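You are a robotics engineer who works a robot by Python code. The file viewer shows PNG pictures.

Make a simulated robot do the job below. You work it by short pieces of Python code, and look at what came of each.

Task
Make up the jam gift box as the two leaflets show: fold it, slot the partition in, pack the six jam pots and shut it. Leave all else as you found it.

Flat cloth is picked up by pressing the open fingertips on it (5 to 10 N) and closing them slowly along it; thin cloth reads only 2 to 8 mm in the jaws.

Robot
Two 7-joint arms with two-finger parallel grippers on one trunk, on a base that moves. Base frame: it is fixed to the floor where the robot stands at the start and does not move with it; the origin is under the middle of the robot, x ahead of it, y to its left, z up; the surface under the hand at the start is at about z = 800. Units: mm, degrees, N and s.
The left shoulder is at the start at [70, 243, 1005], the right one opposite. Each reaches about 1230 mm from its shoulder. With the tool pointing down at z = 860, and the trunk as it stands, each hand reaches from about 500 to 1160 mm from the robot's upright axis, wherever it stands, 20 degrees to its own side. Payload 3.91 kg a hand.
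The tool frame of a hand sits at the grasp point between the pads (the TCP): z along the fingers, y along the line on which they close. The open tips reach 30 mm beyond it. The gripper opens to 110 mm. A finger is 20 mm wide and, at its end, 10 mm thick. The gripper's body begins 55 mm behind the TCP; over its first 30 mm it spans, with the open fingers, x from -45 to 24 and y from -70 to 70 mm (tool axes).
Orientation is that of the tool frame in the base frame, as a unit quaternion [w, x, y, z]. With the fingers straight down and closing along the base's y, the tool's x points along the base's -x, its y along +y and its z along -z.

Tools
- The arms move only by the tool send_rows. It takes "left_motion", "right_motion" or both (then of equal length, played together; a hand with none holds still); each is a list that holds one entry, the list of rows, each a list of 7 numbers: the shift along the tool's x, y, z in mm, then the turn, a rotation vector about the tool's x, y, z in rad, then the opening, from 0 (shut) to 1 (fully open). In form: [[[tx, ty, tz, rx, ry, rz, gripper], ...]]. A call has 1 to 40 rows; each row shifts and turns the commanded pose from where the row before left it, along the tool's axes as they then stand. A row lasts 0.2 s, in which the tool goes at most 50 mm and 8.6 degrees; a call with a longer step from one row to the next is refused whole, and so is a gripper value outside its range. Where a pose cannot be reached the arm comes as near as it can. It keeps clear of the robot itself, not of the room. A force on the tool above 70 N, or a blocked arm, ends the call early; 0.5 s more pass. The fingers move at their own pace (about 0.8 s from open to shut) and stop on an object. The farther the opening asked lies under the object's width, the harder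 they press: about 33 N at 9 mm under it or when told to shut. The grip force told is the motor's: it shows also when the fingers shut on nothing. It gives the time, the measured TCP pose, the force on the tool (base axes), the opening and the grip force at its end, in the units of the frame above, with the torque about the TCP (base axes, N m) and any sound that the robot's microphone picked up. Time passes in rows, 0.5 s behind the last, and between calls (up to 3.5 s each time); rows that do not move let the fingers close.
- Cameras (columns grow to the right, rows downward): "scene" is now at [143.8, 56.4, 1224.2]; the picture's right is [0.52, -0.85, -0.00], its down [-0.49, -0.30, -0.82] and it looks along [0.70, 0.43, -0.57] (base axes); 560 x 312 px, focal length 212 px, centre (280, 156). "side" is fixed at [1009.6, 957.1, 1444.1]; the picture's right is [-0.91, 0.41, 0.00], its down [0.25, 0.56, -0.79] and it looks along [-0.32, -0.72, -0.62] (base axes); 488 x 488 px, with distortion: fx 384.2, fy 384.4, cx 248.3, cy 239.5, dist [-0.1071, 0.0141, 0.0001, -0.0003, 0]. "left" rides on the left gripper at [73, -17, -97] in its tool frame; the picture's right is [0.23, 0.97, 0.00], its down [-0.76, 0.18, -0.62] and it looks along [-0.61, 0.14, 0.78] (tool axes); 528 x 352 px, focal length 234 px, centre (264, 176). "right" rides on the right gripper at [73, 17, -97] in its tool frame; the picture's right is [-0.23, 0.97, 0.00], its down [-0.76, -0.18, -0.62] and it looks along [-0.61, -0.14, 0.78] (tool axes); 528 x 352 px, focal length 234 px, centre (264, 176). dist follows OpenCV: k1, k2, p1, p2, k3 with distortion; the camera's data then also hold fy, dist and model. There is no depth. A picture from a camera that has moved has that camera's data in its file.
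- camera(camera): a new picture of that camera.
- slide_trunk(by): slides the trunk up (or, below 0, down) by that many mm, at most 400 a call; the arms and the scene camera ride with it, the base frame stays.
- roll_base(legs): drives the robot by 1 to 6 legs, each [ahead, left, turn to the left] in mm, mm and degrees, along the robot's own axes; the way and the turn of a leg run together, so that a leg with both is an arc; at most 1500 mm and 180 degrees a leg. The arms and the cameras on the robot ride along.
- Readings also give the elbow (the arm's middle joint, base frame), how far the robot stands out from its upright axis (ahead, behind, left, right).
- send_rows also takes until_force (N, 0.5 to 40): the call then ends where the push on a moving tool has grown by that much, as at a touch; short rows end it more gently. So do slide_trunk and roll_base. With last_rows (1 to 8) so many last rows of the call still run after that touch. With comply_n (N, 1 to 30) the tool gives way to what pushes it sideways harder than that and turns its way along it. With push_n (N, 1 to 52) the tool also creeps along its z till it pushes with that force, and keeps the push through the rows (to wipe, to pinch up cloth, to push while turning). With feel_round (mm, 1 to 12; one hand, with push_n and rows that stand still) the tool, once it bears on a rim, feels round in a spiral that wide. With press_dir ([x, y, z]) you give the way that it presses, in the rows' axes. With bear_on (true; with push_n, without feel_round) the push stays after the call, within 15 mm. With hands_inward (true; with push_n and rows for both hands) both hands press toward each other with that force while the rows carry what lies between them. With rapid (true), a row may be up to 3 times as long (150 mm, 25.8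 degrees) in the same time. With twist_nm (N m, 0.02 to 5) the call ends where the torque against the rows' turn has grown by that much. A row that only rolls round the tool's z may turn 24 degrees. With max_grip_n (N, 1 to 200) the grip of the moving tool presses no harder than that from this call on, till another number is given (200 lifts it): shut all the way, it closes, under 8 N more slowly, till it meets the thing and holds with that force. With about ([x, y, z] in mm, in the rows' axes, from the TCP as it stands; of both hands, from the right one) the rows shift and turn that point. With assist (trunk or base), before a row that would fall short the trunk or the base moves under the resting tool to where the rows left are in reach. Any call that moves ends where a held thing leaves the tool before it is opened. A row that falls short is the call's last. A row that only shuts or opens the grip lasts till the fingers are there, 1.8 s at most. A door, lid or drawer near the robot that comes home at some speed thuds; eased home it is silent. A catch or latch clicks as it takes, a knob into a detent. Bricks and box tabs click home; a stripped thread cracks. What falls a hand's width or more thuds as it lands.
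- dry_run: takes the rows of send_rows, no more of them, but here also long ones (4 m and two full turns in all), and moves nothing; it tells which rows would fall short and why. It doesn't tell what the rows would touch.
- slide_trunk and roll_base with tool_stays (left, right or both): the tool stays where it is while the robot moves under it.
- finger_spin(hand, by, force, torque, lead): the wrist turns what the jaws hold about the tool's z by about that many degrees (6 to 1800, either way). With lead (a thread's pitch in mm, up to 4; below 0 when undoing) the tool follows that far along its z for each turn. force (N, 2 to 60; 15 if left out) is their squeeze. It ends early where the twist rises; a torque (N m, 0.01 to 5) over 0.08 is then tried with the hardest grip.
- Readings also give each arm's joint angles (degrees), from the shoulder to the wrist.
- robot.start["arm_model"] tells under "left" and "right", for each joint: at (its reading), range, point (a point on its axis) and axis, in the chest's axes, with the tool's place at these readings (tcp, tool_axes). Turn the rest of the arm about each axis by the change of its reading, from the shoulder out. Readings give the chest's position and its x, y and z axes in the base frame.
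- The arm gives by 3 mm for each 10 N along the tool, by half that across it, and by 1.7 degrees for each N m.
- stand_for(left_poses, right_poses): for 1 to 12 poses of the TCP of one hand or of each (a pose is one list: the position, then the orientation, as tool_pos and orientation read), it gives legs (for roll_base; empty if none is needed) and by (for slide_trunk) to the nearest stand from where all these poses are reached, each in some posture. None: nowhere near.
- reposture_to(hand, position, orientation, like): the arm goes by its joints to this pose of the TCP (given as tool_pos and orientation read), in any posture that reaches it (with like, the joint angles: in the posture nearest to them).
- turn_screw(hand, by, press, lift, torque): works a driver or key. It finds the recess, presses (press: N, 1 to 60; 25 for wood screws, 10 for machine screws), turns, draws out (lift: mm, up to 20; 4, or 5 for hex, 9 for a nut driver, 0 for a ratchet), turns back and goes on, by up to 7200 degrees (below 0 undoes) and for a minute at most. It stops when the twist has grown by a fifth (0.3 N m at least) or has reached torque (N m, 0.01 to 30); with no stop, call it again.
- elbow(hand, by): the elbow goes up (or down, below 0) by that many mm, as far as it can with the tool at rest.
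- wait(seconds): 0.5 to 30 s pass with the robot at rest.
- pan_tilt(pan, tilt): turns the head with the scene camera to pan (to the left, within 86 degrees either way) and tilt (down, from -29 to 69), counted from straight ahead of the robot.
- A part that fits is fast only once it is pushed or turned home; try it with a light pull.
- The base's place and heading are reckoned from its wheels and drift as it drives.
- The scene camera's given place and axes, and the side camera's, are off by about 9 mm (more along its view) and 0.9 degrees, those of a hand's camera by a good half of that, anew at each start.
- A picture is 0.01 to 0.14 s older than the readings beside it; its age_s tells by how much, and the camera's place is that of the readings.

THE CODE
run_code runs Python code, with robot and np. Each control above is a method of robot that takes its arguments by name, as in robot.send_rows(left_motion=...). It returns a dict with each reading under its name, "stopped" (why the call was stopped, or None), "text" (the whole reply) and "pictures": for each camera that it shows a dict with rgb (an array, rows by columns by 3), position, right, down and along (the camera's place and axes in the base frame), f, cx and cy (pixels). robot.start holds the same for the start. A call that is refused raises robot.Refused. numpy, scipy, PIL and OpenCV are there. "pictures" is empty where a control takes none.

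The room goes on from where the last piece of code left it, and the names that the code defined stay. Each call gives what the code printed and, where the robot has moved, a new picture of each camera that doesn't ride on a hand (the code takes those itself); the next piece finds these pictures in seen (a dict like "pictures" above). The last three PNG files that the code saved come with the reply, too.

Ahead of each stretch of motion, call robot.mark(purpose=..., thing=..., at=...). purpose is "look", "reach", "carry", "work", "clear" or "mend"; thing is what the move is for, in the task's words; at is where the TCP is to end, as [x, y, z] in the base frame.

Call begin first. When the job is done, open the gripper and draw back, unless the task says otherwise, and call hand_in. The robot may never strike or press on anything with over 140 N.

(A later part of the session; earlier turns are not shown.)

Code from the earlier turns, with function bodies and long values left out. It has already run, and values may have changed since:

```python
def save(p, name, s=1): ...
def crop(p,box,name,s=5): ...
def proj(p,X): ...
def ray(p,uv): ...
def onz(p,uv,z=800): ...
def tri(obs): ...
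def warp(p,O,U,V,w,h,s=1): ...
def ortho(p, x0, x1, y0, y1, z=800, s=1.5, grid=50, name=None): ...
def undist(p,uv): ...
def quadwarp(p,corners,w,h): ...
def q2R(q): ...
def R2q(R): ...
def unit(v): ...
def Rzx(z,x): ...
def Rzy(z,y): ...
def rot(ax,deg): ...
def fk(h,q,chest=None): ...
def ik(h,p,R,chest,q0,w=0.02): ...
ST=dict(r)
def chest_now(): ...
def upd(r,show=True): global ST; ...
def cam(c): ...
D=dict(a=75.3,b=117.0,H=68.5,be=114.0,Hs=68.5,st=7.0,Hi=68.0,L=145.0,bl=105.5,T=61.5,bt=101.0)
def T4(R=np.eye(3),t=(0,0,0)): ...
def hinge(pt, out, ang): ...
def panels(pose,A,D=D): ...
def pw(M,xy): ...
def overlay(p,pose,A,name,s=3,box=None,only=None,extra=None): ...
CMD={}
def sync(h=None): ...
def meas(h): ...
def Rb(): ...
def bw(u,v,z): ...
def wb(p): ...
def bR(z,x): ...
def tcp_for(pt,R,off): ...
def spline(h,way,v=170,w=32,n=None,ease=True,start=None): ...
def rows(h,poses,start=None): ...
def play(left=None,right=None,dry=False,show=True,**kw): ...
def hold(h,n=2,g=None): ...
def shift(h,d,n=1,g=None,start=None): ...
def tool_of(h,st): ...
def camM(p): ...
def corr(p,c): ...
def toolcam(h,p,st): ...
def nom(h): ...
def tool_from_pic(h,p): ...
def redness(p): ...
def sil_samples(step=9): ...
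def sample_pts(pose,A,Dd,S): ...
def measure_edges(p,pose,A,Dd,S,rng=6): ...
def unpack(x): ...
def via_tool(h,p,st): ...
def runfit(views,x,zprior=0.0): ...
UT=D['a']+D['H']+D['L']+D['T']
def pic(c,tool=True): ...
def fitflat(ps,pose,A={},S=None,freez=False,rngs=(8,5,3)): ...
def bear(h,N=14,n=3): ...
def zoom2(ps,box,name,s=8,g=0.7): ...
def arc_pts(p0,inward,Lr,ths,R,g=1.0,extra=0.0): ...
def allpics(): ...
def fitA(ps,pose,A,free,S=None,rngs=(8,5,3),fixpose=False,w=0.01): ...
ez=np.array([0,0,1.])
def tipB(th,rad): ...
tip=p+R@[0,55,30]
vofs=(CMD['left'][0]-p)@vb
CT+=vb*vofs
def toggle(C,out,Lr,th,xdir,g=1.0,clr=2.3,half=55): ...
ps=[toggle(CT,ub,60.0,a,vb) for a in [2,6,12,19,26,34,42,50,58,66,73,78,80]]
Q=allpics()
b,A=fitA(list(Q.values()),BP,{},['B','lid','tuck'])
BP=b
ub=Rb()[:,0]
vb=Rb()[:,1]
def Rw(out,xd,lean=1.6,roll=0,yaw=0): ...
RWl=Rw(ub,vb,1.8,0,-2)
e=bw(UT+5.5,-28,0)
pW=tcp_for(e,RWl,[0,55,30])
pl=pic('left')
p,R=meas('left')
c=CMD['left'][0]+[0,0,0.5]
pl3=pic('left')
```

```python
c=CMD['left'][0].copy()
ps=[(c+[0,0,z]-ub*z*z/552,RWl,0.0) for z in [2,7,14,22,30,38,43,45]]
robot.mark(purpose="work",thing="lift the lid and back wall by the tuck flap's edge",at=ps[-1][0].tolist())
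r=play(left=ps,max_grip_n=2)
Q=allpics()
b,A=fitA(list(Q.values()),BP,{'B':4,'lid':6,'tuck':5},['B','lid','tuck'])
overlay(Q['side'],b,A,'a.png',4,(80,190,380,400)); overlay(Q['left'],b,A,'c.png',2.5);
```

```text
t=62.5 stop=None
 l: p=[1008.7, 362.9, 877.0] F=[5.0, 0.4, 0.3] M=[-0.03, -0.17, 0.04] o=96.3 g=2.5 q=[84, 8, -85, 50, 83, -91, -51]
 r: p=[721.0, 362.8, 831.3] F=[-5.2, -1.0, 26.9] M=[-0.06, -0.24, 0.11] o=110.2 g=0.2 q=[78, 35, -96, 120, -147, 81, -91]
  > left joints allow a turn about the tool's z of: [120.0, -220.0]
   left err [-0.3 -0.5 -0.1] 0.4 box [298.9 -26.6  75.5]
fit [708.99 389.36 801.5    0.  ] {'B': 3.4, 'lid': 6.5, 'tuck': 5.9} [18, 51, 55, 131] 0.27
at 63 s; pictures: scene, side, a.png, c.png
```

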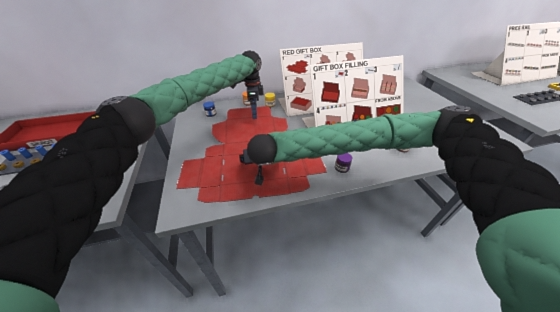

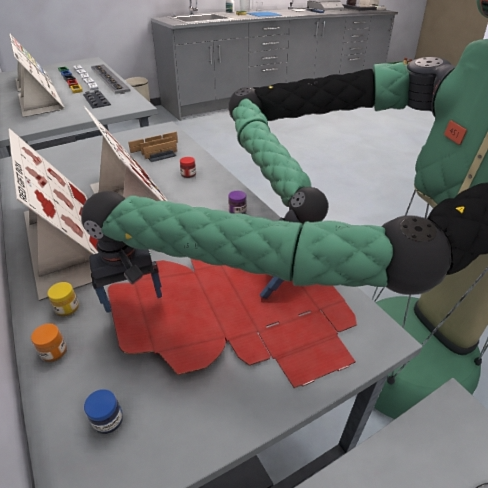

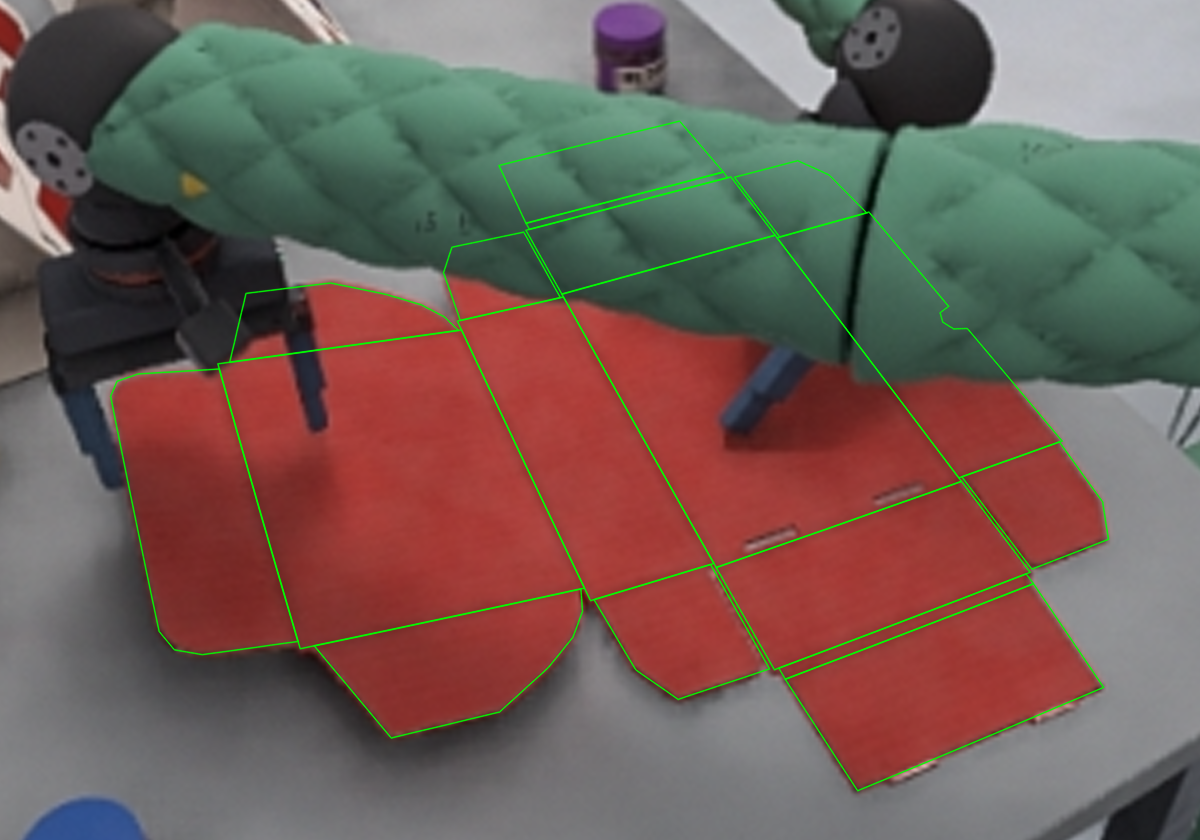

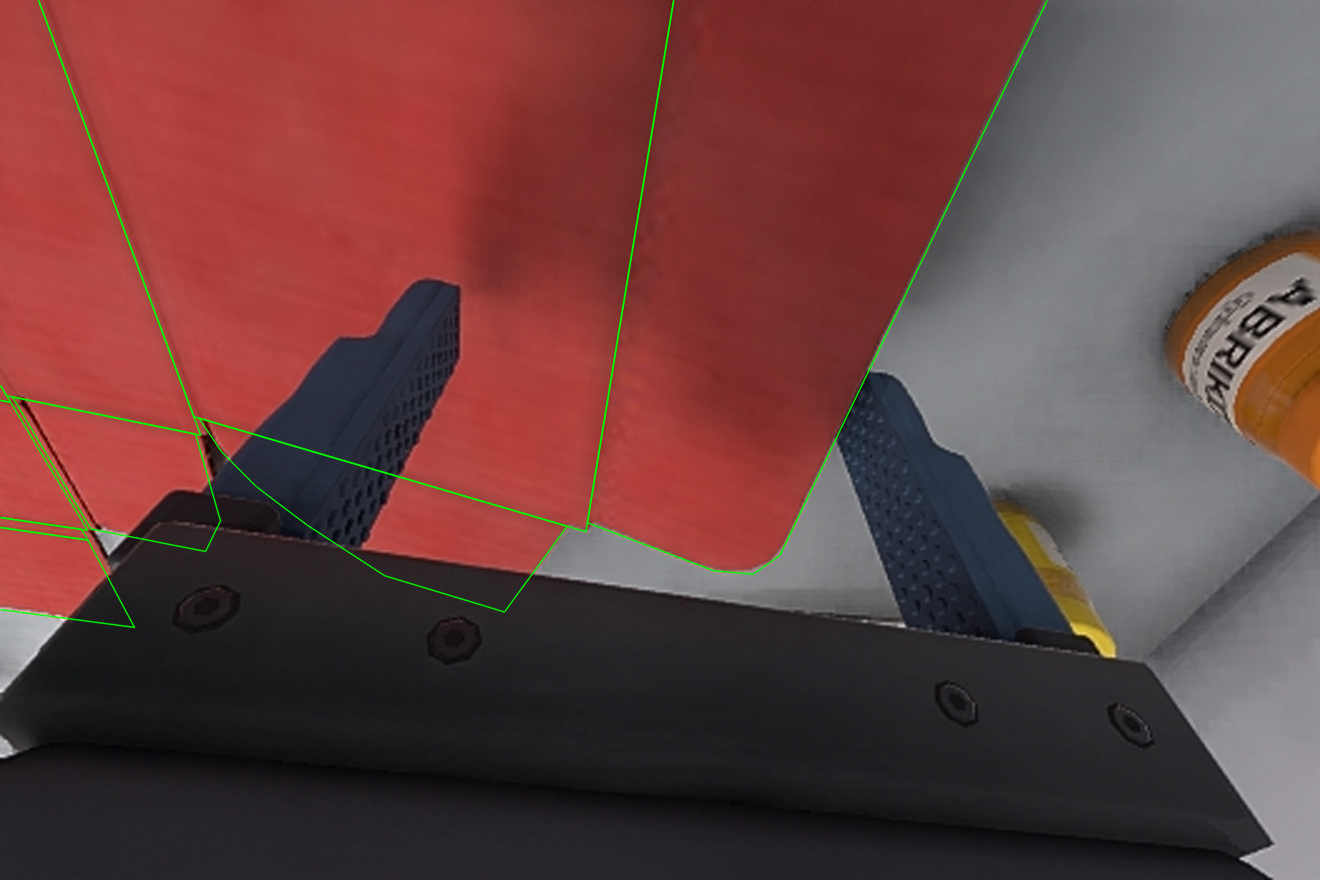

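```python
def walk(h,out,xd,half,roll=42,lean=1.8,depth=1.0,yb=3,rise=0,nr=6,sgn=1):
    """rock about the high corner, shift the bearing to the low side, rock back. sgn=1: +x side goes down"""
    p,R,g=CMD[h]; s=np.sign(R[:,1]@out); ps=[]
    ys=np.sign(np.cross(xd,out)[2])*sgn   # yaw sign that makes the high corner lead
    hi=np.array([-10*sgn,s*half,30-depth]); X=p+R@hi
    for i in range(nr):
        Ri=Rw(out,xd,lean,-sgn*roll*(i+1)/nr,ys*yb); ps.append((tcp_for(X+ez*rise*(i+1)/(2*nr),Ri,hi),Ri,g))
    lo=np.array([10*sgn,s*half,30-depth-20*np.tan(np.radians(roll))]); X2=ps[-1][0]+ps[-1][1]@lo
    Ri=Rw(out,xd,lean,-sgn*roll,-ys*yb); ps.append((tcp_for(X2,Ri,lo),Ri,g))
    for i in range(nr):
        Ri=Rw(out,xd,lean,-sgn*roll*(nr-1-i)/nr,-ys*yb); ps.append((tcp_for(X2+ez*rise*(i+1)/(2*nr),Ri,lo),Ri,g))
    return ps
ps=walk('left',ub,vb,48,roll=42,rise=6)
for p,R,g in ps: print(np.round(wb(p+R@[-10,48,30]),1),np.round(wb(p+R@[10,48,30]),1),np.round(wb(p+R@[0,-48,30]),1),np.round(R[:,2],2))
play(left=ps,dry=True);
```

```text
[345.8 -37.9  44.6] [346.8 -18.   42.2] [250.5 -22.9  46.4] [-0.04 -0.12 -0.99]
[345.8 -38.   45.1] [346.7 -18.6  40.3] [250.4 -23.3  45.7] [-0.04 -0.24 -0.97]
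[345.8 -38.1  45.7] [346.5 -19.4  38.5] [250.3 -23.8  45.1] [-0.05 -0.36 -0.93]
[345.8 -38.2  46.2] [346.4 -20.6  36.9] [250.3 -24.4  44.6] [-0.05 -0.47 -0.88]
[345.8 -38.3  46.8] [346.3 -21.9  35.3] [250.2 -25.1  44.1] [-0.06 -0.57 -0.82]
[345.8 -38.4  47.4] [346.1 -23.6  34. ] [250.1 -26.   43.7] [-0.06 -0.67 -0.74]
[348.7 -38.4  47.4] [347.5 -23.6  34. ] [252.2 -36.   43.7] [ 0.01 -0.67 -0.74]
[348.5 -38.1  44.5] [347.3 -21.8  33.1] [252.1 -35.   41.8] [ 0.   -0.57 -0.82]
[348.4 -37.4  41.7] [347.2 -19.8  32.3] [252.  -33.6  40.1] [-0.   -0.47 -0.88]
[348.2 -36.3  39. ] [347.  -17.7  31.9] [251.8 -32.   38.5] [-0.01 -0.36 -0.93]
[348.1 -34.9  36.5] [346.9 -15.5  31.7] [251.7 -30.2  37.1] [-0.02 -0.24 -0.97]
[347.9 -33.   34.2] [346.8 -13.2  31.8] [251.5 -28.2  36. ] [-0.02 -0.12 -0.99]
[347.7 -30.9  32.1] [346.6 -10.9  32.1] [251.3 -25.9  35.1] [-0.03 -0.   -1.  ]
every row is in reach
at 65 s; pictures: scene, side
```

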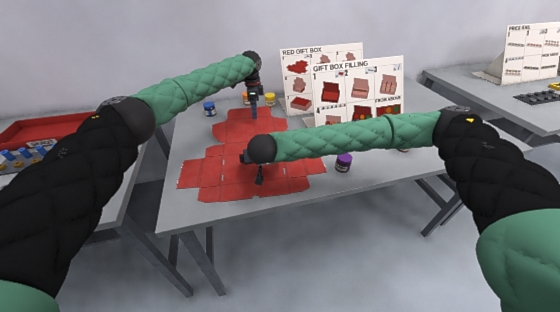

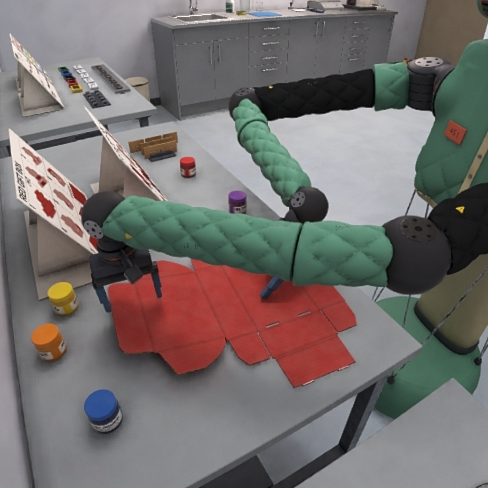

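```python
robot.mark(purpose="work",thing="get the finger deeper behind the tuck flap's edge",at=ps[-1][0].tolist())
r=play(left=ps,max_grip_n=2)
Q=allpics()
b,A=fitA(list(Q.values()),BP,{'B':4,'lid':7,'tuck':6},['B','lid','tuck'])
overlay(Q['left'],b,A,'c.png',2.5);
```

```text
t=68.5 stop=None
 l: p=[1011.1, 368.0, 864.7] F=[6.9, 0.1, 0.5] M=[0.04, -0.14, -0.04] o=85.7 g=3.9 q=[83, 8, -85, 49, 83, -90, -47]
 r: p=[721.0, 363.1, 831.4] F=[-6.7, -1.2, 24.2] M=[-0.08, -0.13, 0.04] o=110.3 g=0.0 q=[78, 34, -96, 120, -147, 81, -91]
  > left joints allow a turn about the tool's z of: [120.0, -220.0]
   left err [ 1.1  1.9 -0.4] 0.4 box [301.3 -21.5  63.2]
fit [708.09 389.54 801.5    0.13] {'B': 1.3, 'lid': 8.3, 'tuck': 14.5} [29, 54, 51, 129] 0.46
at 69 s; pictures: scene, side, c.png
```

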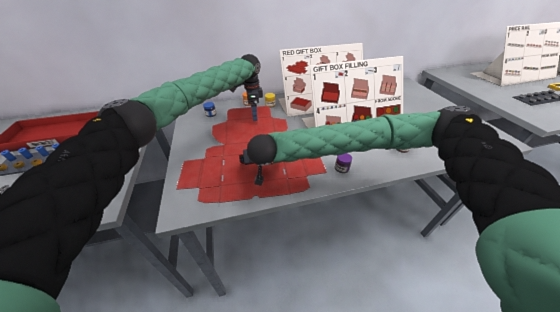

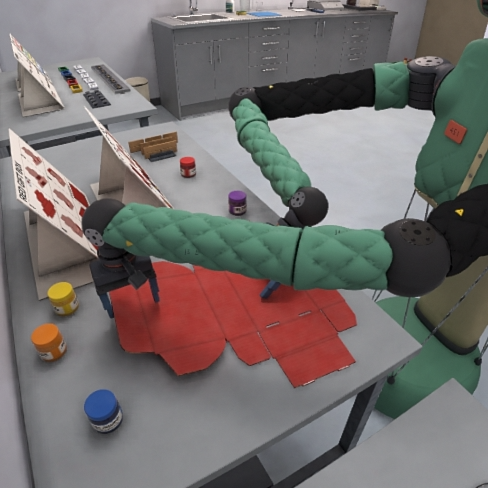

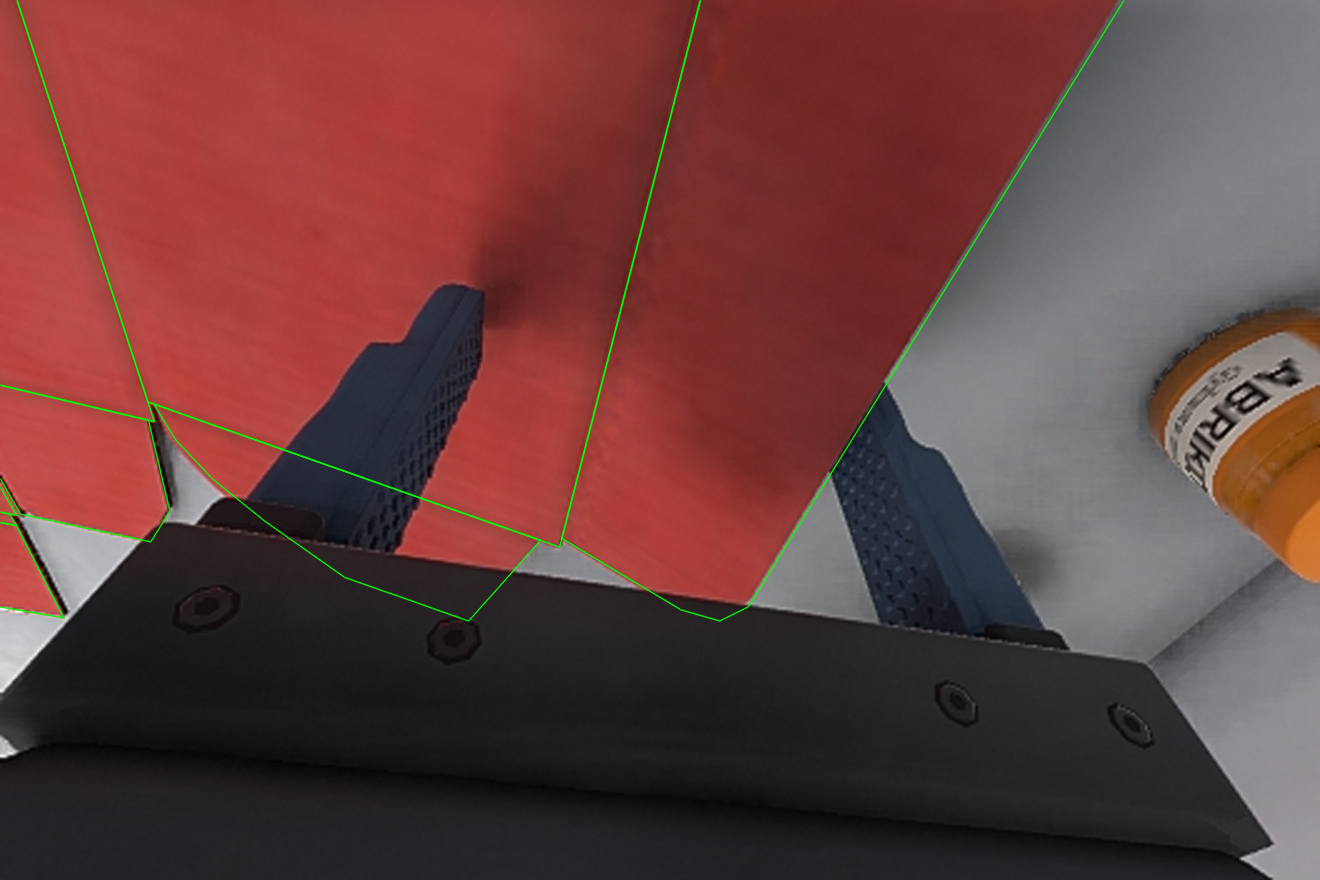

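```python
BP=b; ub=Rb()[:,0]; vb=Rb()[:,1]
c=CMD['left'][0].copy(); Rv=Rw(ub,vb,0,0,0)
e=bw(282,wb(c)[1],122)
ps=spline('left',[(c+[0,0,30]-ub*6,None,0.0),(e,Rv,0.0)],n=10)
robot.mark(purpose="work",thing="pinch the lid's tuck flap",at=e.tolist())
r=play(left=ps+ps[-1:],max_grip_n=4)
Q=allpics()
overlay(Q['side'],BP,{'B':5,'lid':12,'tuck':73},'a.png',4,(80,160,380,400)); overlay(Q['left'],BP,{'B':5,'lid':12,'tuck':73},'c.png',2.5);
```

```text
t=71.7 stop=None
 l: p=[990.3, 368.2, 924.9] F=[6.1, 1.9, 1.2] M=[0.03, -0.11, 0.12] o=78.4 g=3.0 q=[86, 12, -84, 58, 84, -92, -44]
 r: p=[721.1, 363.1, 831.4] F=[-7.0, -1.1, 24.9] M=[-0.08, -0.12, 0.08] o=110.3 g=0.0 q=[78, 35, -96, 120, -147, 81, -91]
  > left joints allow a turn about the tool's z of: [120.0, -220.0]
   left err [0.2 2.1 1.4] 0.4 box [282.2 -22.  123.4]
at 72 s; pictures: scene, side, a.png, c.png
```

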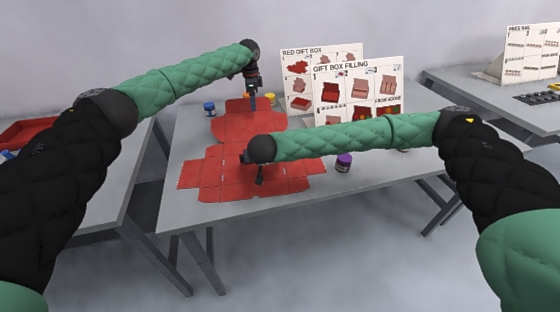

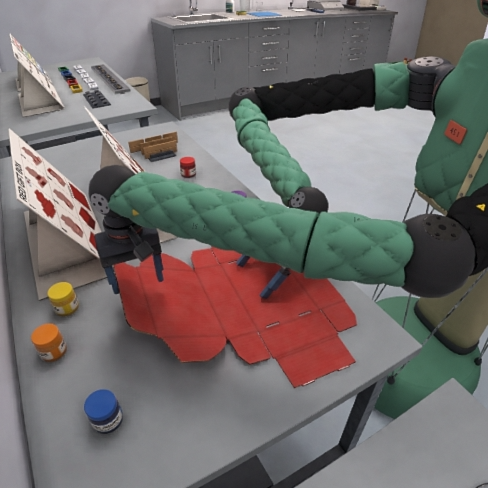

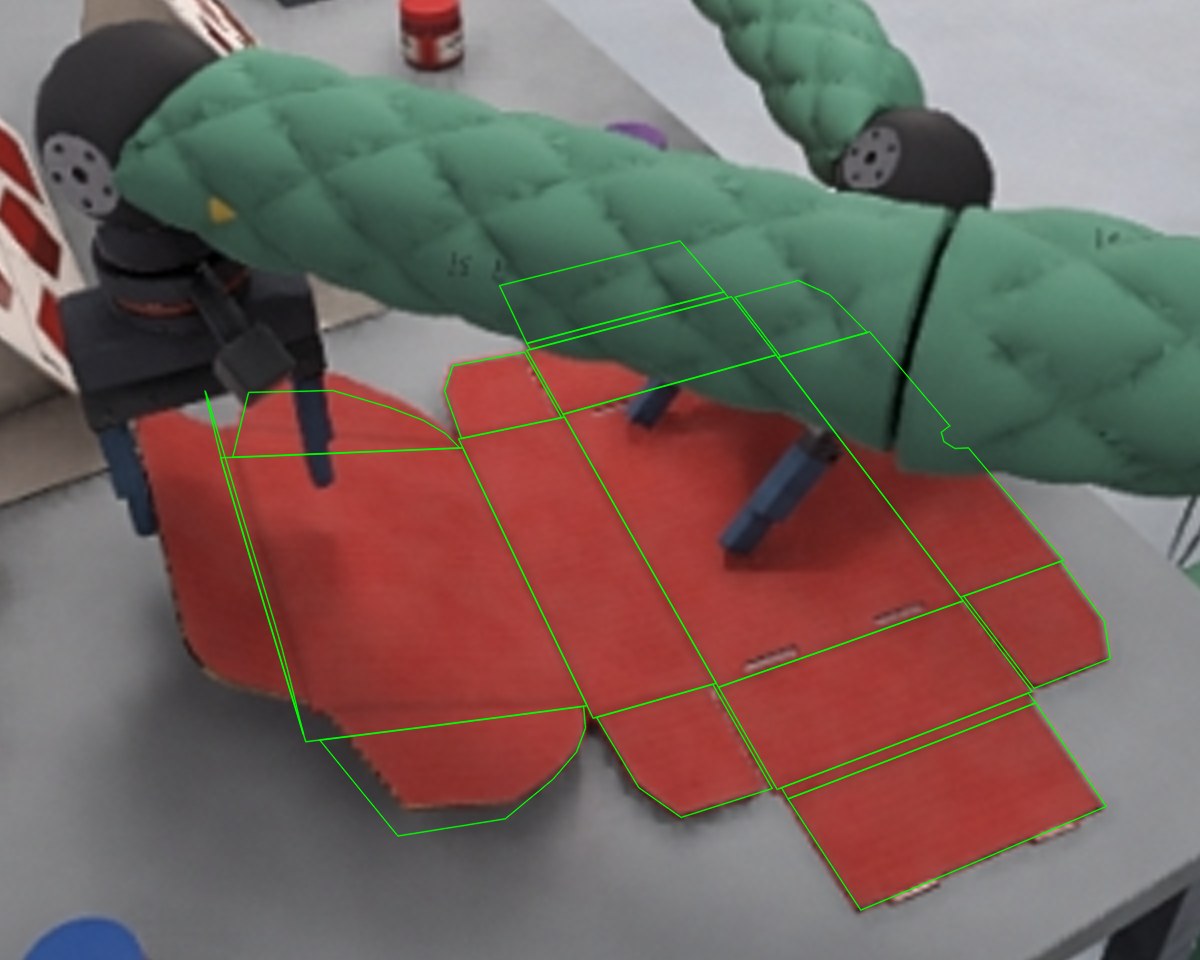

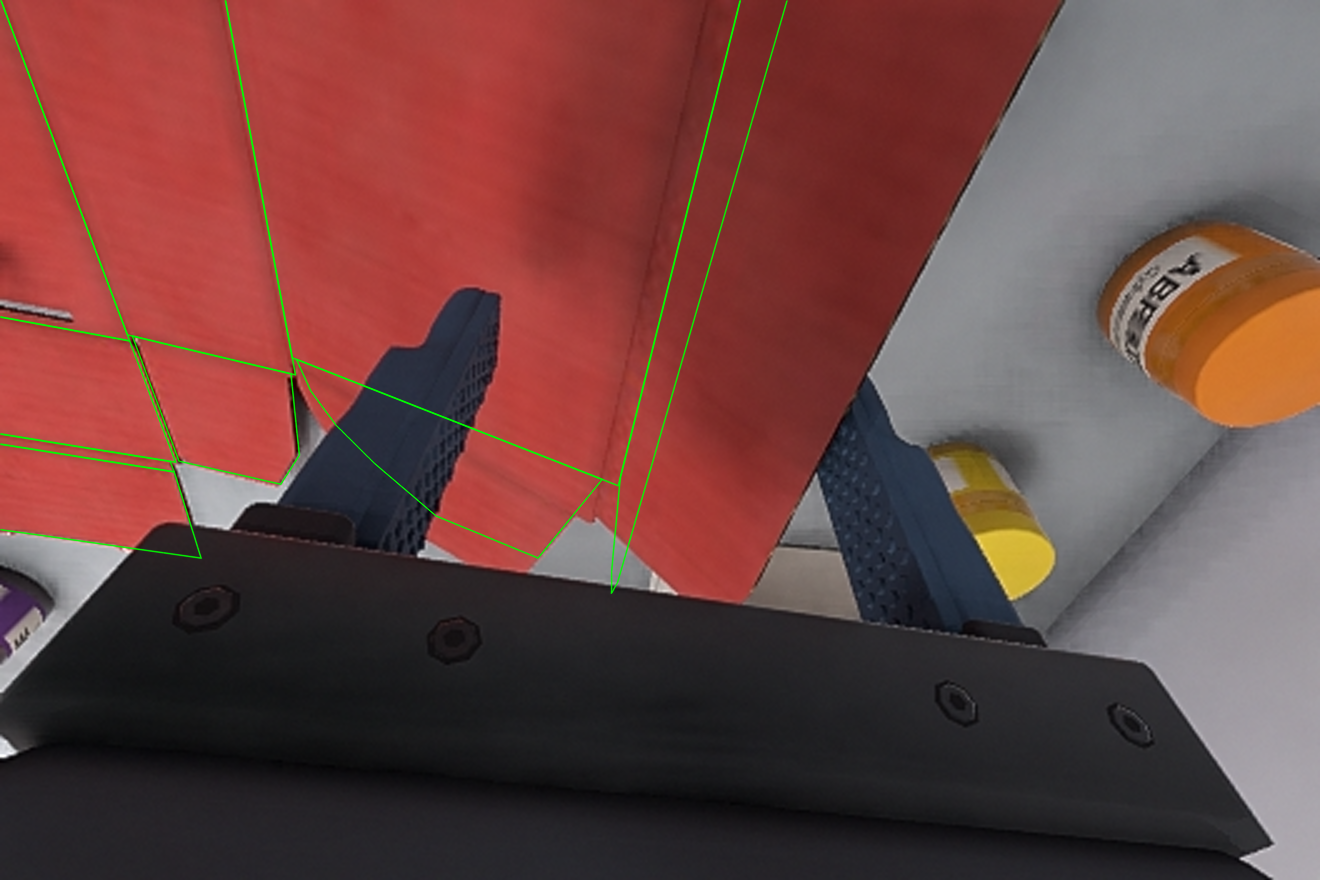

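```python
Q=allpics()
b,A=fitA(list(Q.values()),BP,{'B':4,'lid':20,'tuck':22},['B','lid','tuck'])
overlay(Q['side'],b,A,'a.png',4,(80,160,380,400)); overlay(Q['left'],b,A,'c.png',2.5)
def chainpts(b,A):
    pp=panels(b,A); return [wb(pw(pp[n][0],[x,0])[0])[[0,2]] for n,x in [('B',0),('lid',0),('tuck',0),('tuck',D['T'])]]
print(chainpts(b,A))
```

```text
fit [708.63 389.69 801.5    0.03] {'B': 6.8, 'lid': 18.2, 'tuck': 22.3} [38, 34, 69, 125] 0.45
[array([75.,  0.]), array([143.39,   8.13]), array([275.51,  69.64]), array([317.77, 115.33])]
at 75 s; pictures: a.png, c.png
```

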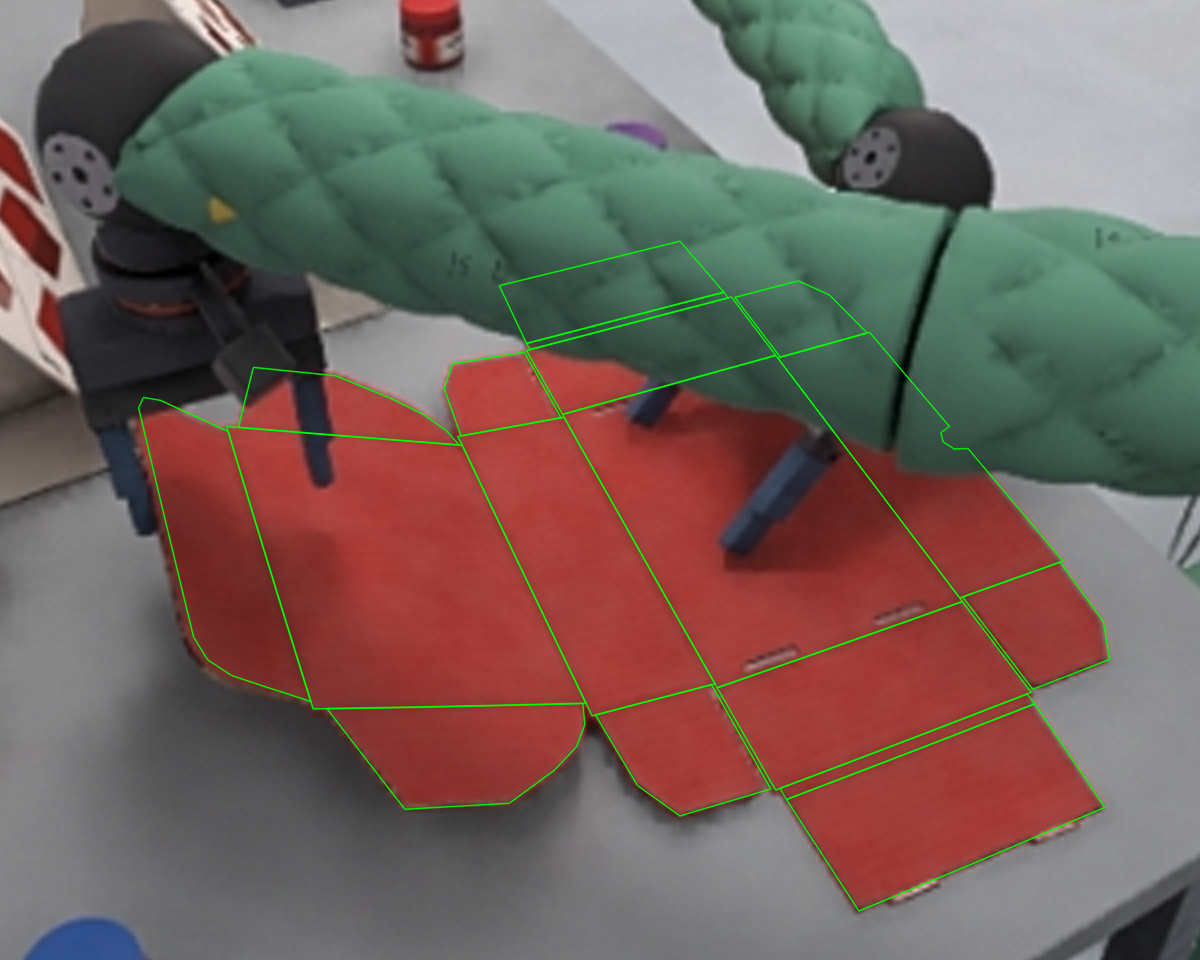

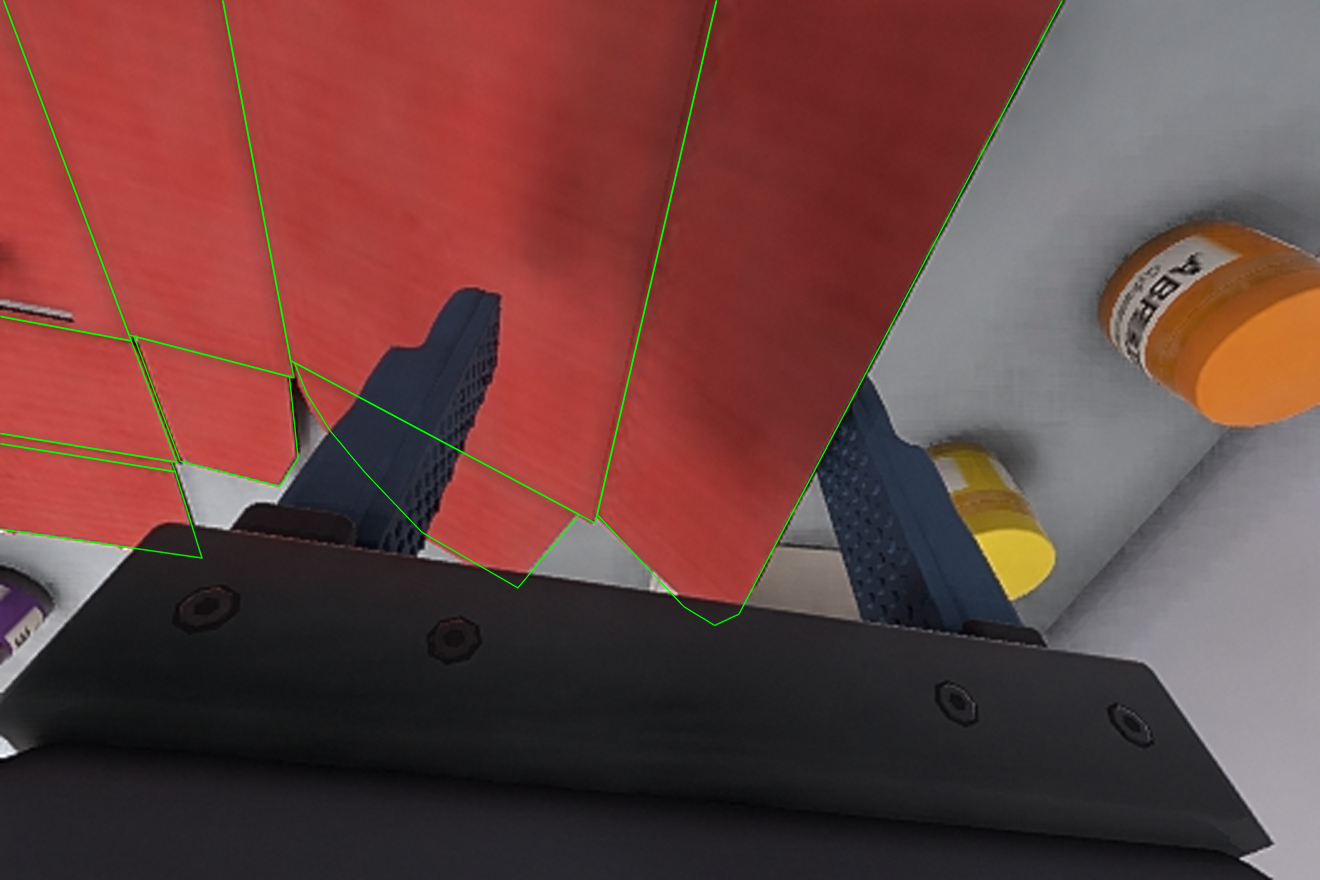

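```python
BP=b; ub=Rb()[:,0]; vb=Rb()[:,1]
c=CMD['left'][0].copy(); off=np.array([0,39.2,10.])
X0=wb(c+Rv@off); print(X0); th0=np.degrees(np.arctan2(X0[2],X0[0]-D['a'])); r0=np.hypot(X0[2],X0[0]-D['a']); print(th0,r0)
def onB(th,rad,v): return bw(D['a']+rad*np.cos(np.radians(th)),v,rad*np.sin(np.radians(th)))
ths=th0+(52-th0)*np.array([.03,.1,.2,.32,.44,.56,.68,.8,.9,.97,1])
ps=[]
for a in ths:
    Ri=Rw(ub,vb,10*(a-th0)/(52-th0)); ps.append((tcp_for(onB(a,r0-0.5,X0[1]),Ri,off),Ri,0.0))
robot.mark(purpose="work",thing="fold the back wall up by the lid",at=ps[-1][0].tolist())
play(left=ps,dry=True)
r=play(left=ps,max_grip_n=1.5)
Q=allpics()
b,A=fitA(list(Q.values()),BP,{'B':30,'lid':24,'tuck':15},['B','lid','tuck'],rngs=(12,8,5,3))
overlay(Q['side'],b,A,'a.png',4,(80,100,380,400)); overlay(Q['left'],b,A,'c.png',2.5)
print(chainpts(b,A))
```

```text
[320.7  -23.69 112.  ]
24.45784205623684 270.51598967301635
every row is in reach
t=78.4 stop=None
 l: p=[912.5, 366.8, 1031.9] F=[1.3, -0.6, 0.6] M=[0.03, -0.06, 0.03] o=58.9 g=1.0 q=[90, 15, -81, 67, 94, -105, -37]
 r: p=[721.1, 363.0, 831.3] F=[-4.5, -0.1, 26.2] M=[-0.11, -0.23, 0.08] o=110.3 g=0.1 q=[78, 35, -96, 120, -147, 81, -91]
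  > left joints allow a turn about the tool's z of: [130.0, -210.0]
   left err [0.  0.7 1. ] 0.4 box [203.9 -23.  230.4]
fit [709.29 389.04 801.5    0.02] {'B': 24.1, 'lid': 36.9, 'tuck': 11.0} [43, 15, 84, 127] 0.47
[array([75.11,  0.  ]), array([137.97,  28.16]), array([208.47, 155.71]), array([227.6 , 214.94])]
at 79 s; pictures: scene, side, a.png, c.png
```

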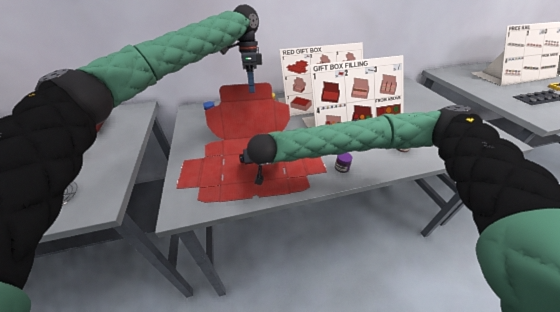

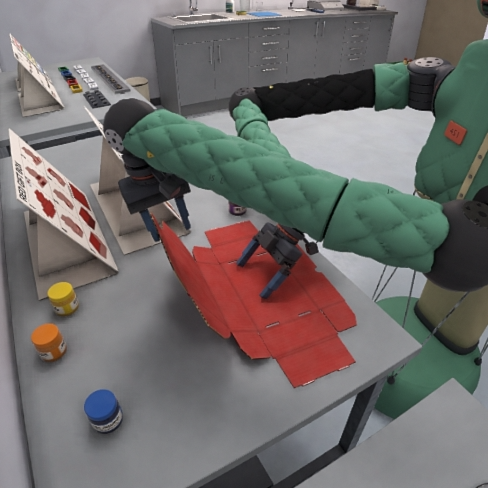

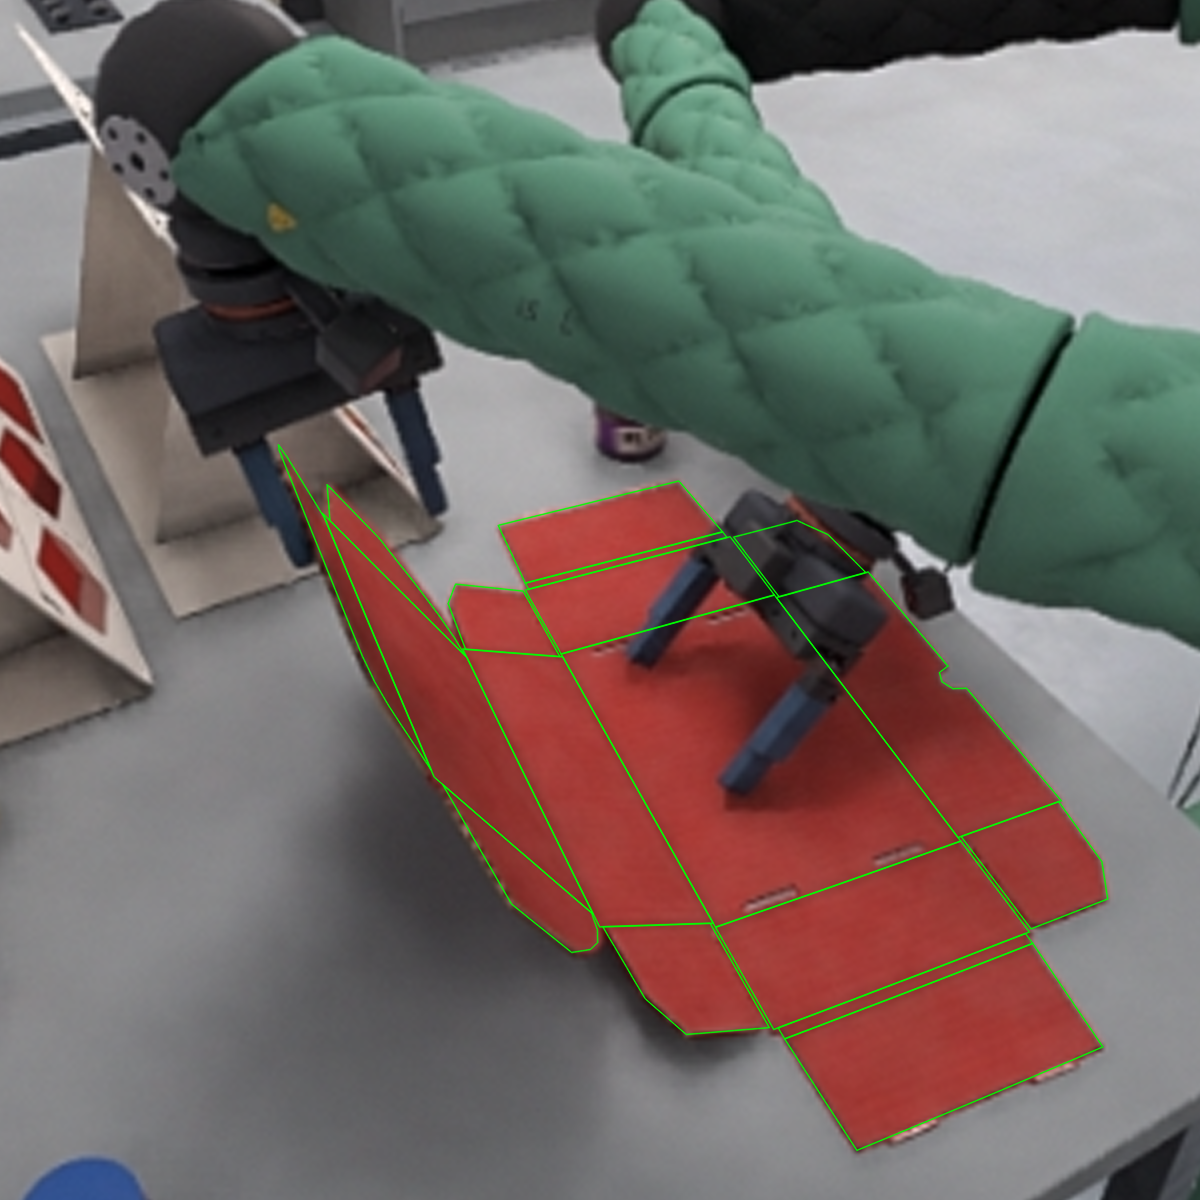

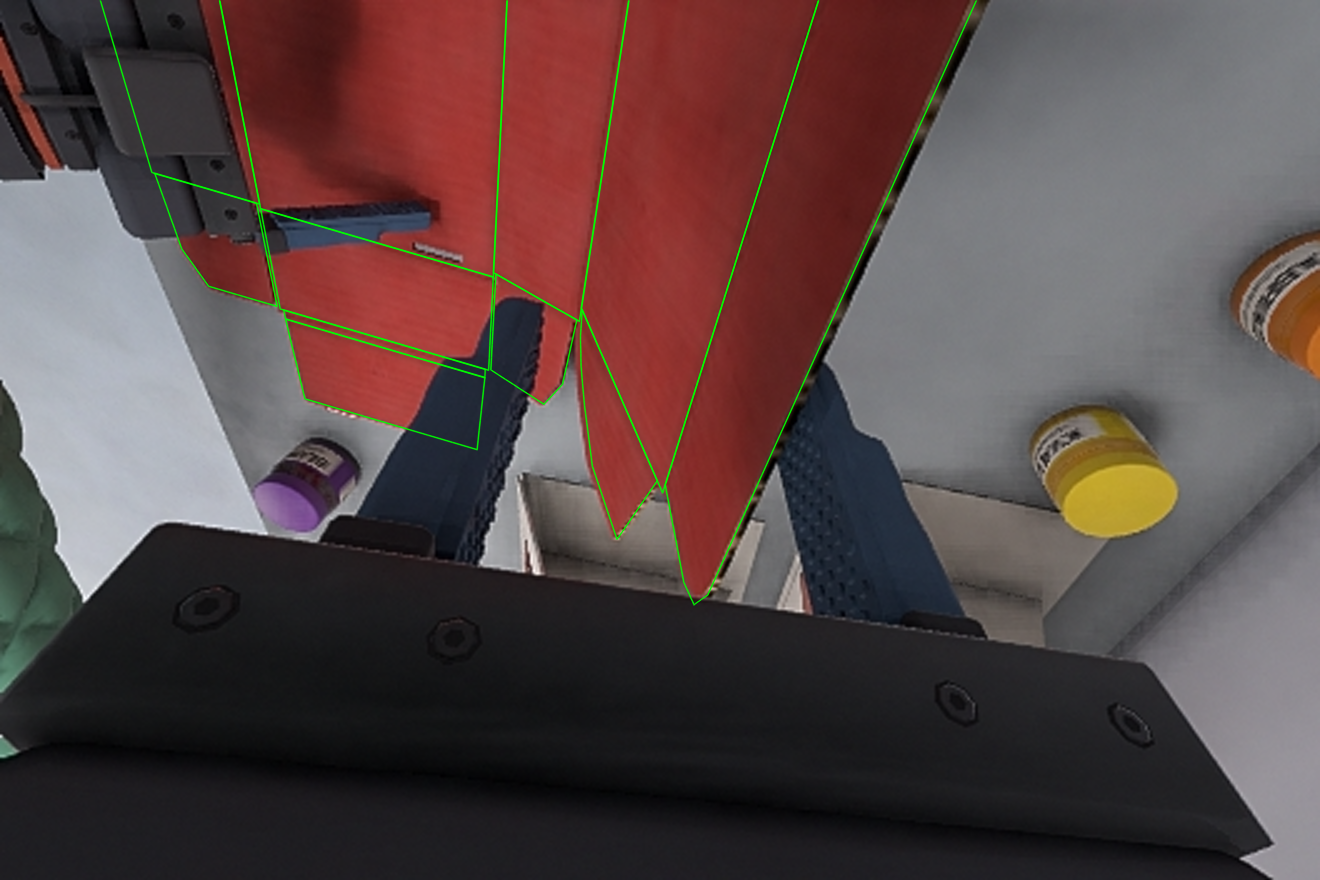

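```python
Q=allpics(); b,A=fitA(list(Q.values()),b,A,['B','lid','tuck'])
BP=b; ub=Rb()[:,0]; vb=Rb()[:,1]
VP=wb(CMD['left'][0])[1]
def pinch_pose(A,half=0,s=46,th=1.2):
    M=panels(BP,A)['tuck'][0]; d=M[:3,0]; nrm=M[:3,2]
    R=Rzx(-d,vb); return pw(M,[[s,VP,-th]])[0]+nrm*half,R
ps=[]; c=CMD['left']
o0=ST['left_opening']; print(o0)
p1,R1=pinch_pose(A,half=27); p2,R2=pinch_pose(A,0)
ps=spline('left',[(p1,R1,0.5)],n=4)
ps=[(p,R,0.5) for p,R,g in ps]
ps+=[(p1+(p2-p1)*f,R2,g) for f,g in [(0.08,0.36),(0.3,0.22),(0.55,0.1),(0.8,0.0),(1,0.0),(1,0.0)]]
robot.mark(purpose="work",thing="pinch the lid's tuck flap",at=p2.tolist())
r=play(left=ps,max_grip_n=25)
Q=allpics(); b,A=fitA(list(Q.values()),b,A,['B','lid','tuck'])
overlay(Q['left'],b,A,'c.png',2.5); print(chainpts(b,A))
```

```text
fit [709.29 389.19 801.5    0.03] {'B': 24.2, 'lid': 41.1, 'tuck': 15.1} [35, 15, 74, 126] 0.39
58.9
t=84.2 stop=None
 l: p=[916.6, 368.5, 1008.0] F=[0.6, 0.7, 0.7] M=[-0.01, 0.03, 0.07] o=2.9 g=8.4 q=[89, 15, -80, 67, 93, -104, -38]
 r: p=[721.2, 363.0, 831.3] F=[-4.4, 0.2, 27.5] M=[-0.04, -0.26, 0.03] o=110.3 g=0.1 q=[78, 35, -96, 120, -147, 81, -91]
  > left joints allow a turn about the tool's z of: [130.0, -210.0]
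   left err [0.1 2.4 0.8] 0.6 box [207.3 -20.8 206.5]
fit [709.68 389.36 801.5    0.15] {'B': 23.8, 'lid': 40.7, 'tuck': 20.9} [35, 15, 69, 126] 0.37
[array([74.85,  0.  ]), array([137.88,  27.77]), array([200.74, 159.25]), array([205.8 , 221.28])]
at 84 s; pictures: scene, side, c.png
```

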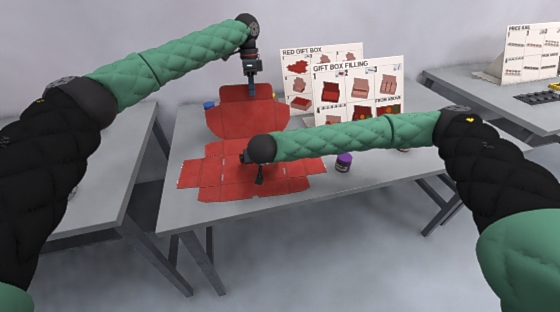

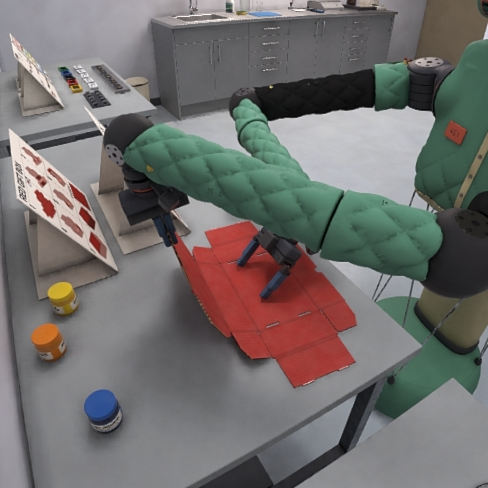

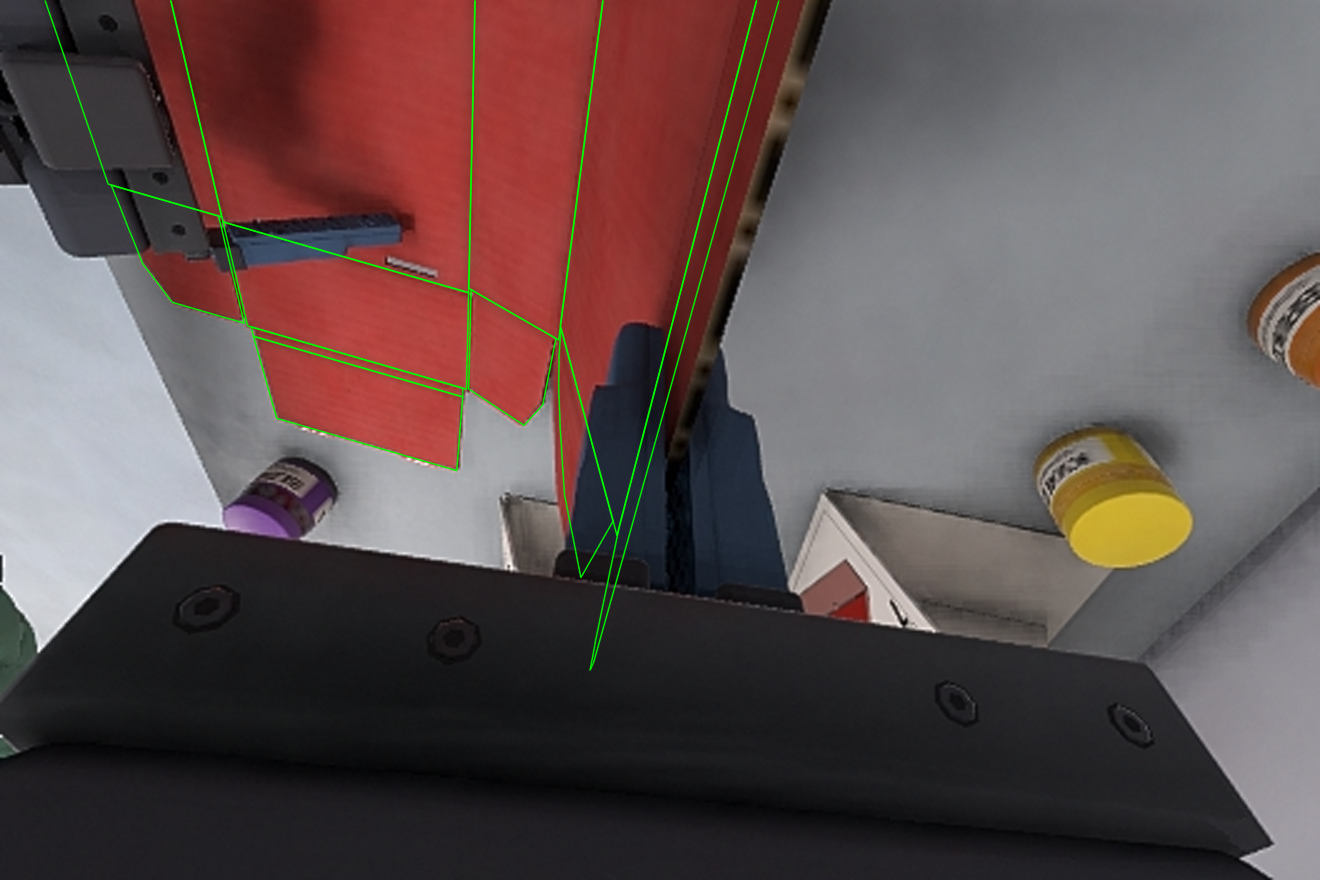

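```python
A1=dict(B=24.2,lid=41.1,tuck=15.1)
def interpA(A1,A2,fs): return [{**A1,**{k:A1.get(k,0)+(A2[k]-A1.get(k,0))*f for k in A2}} for f in fs]
def ease(n):
    w=np.ones(n); w[0]=w[-1]=.35; w[1]=w[-2]=.75; return np.cumsum(w)/w.sum()
A2=dict(B=75,lid=19,tuck=-8)
ps=[(*pinch_pose(a),0.0) for a in interpA(A1,A2,ease(12))]
robot.mark(purpose="work",thing="fold the back wall up by the lid",at=ps[-1][0].tolist())
r=play(left=ps+ps[-1:]*2,max_grip_n=25)
Q=allpics(); b,A=fitA([Q['side'],Q['scene'],Q['right']],BP,A2,['B','lid','tuck'])
overlay(Q['side'],b,A,'a.png',4,(80,100,380,400)); print(chainpts(b,A))
```

```text
t=87.2 stop=None
 l: p=[797.4, 368.7, 1060.1] F=[0.9, -2.0, -12.4] M=[0.02, -0.26, 0.18] o=2.1 g=32.8 q=[92, 24, -81, 91, 96, -101, -22]
 r: p=[722.1, 362.9, 831.4] F=[-1.8, -0.5, 25.4] M=[-0.07, -0.27, 0.01] o=110.3 g=0.1 q=[77, 34, -96, 120, -148, 81, -91]
  > left_mean force: [1.34, -1.93, -11.82]
  > right_mean force: [-1.54, -0.54, 25.29]
  > left joints allow a turn about the tool's z of: [140.0, -200.0]
   left err [1.6 2.6 0.9] 0.4 box [ 88.1 -20.5 258.6]
fit [710.56 389.24 801.5   -0.04] {'B': 71.0, 'lid': 25.2, 'tuck': -12.1} [72, 120, 13] 0.33
[array([75.72,  0.  ]), array([98.2 , 65.11]), array([ 82.69, 210.02]), array([ 89.15, 271.92])]
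at 87 s; pictures: scene, side, a.png
```

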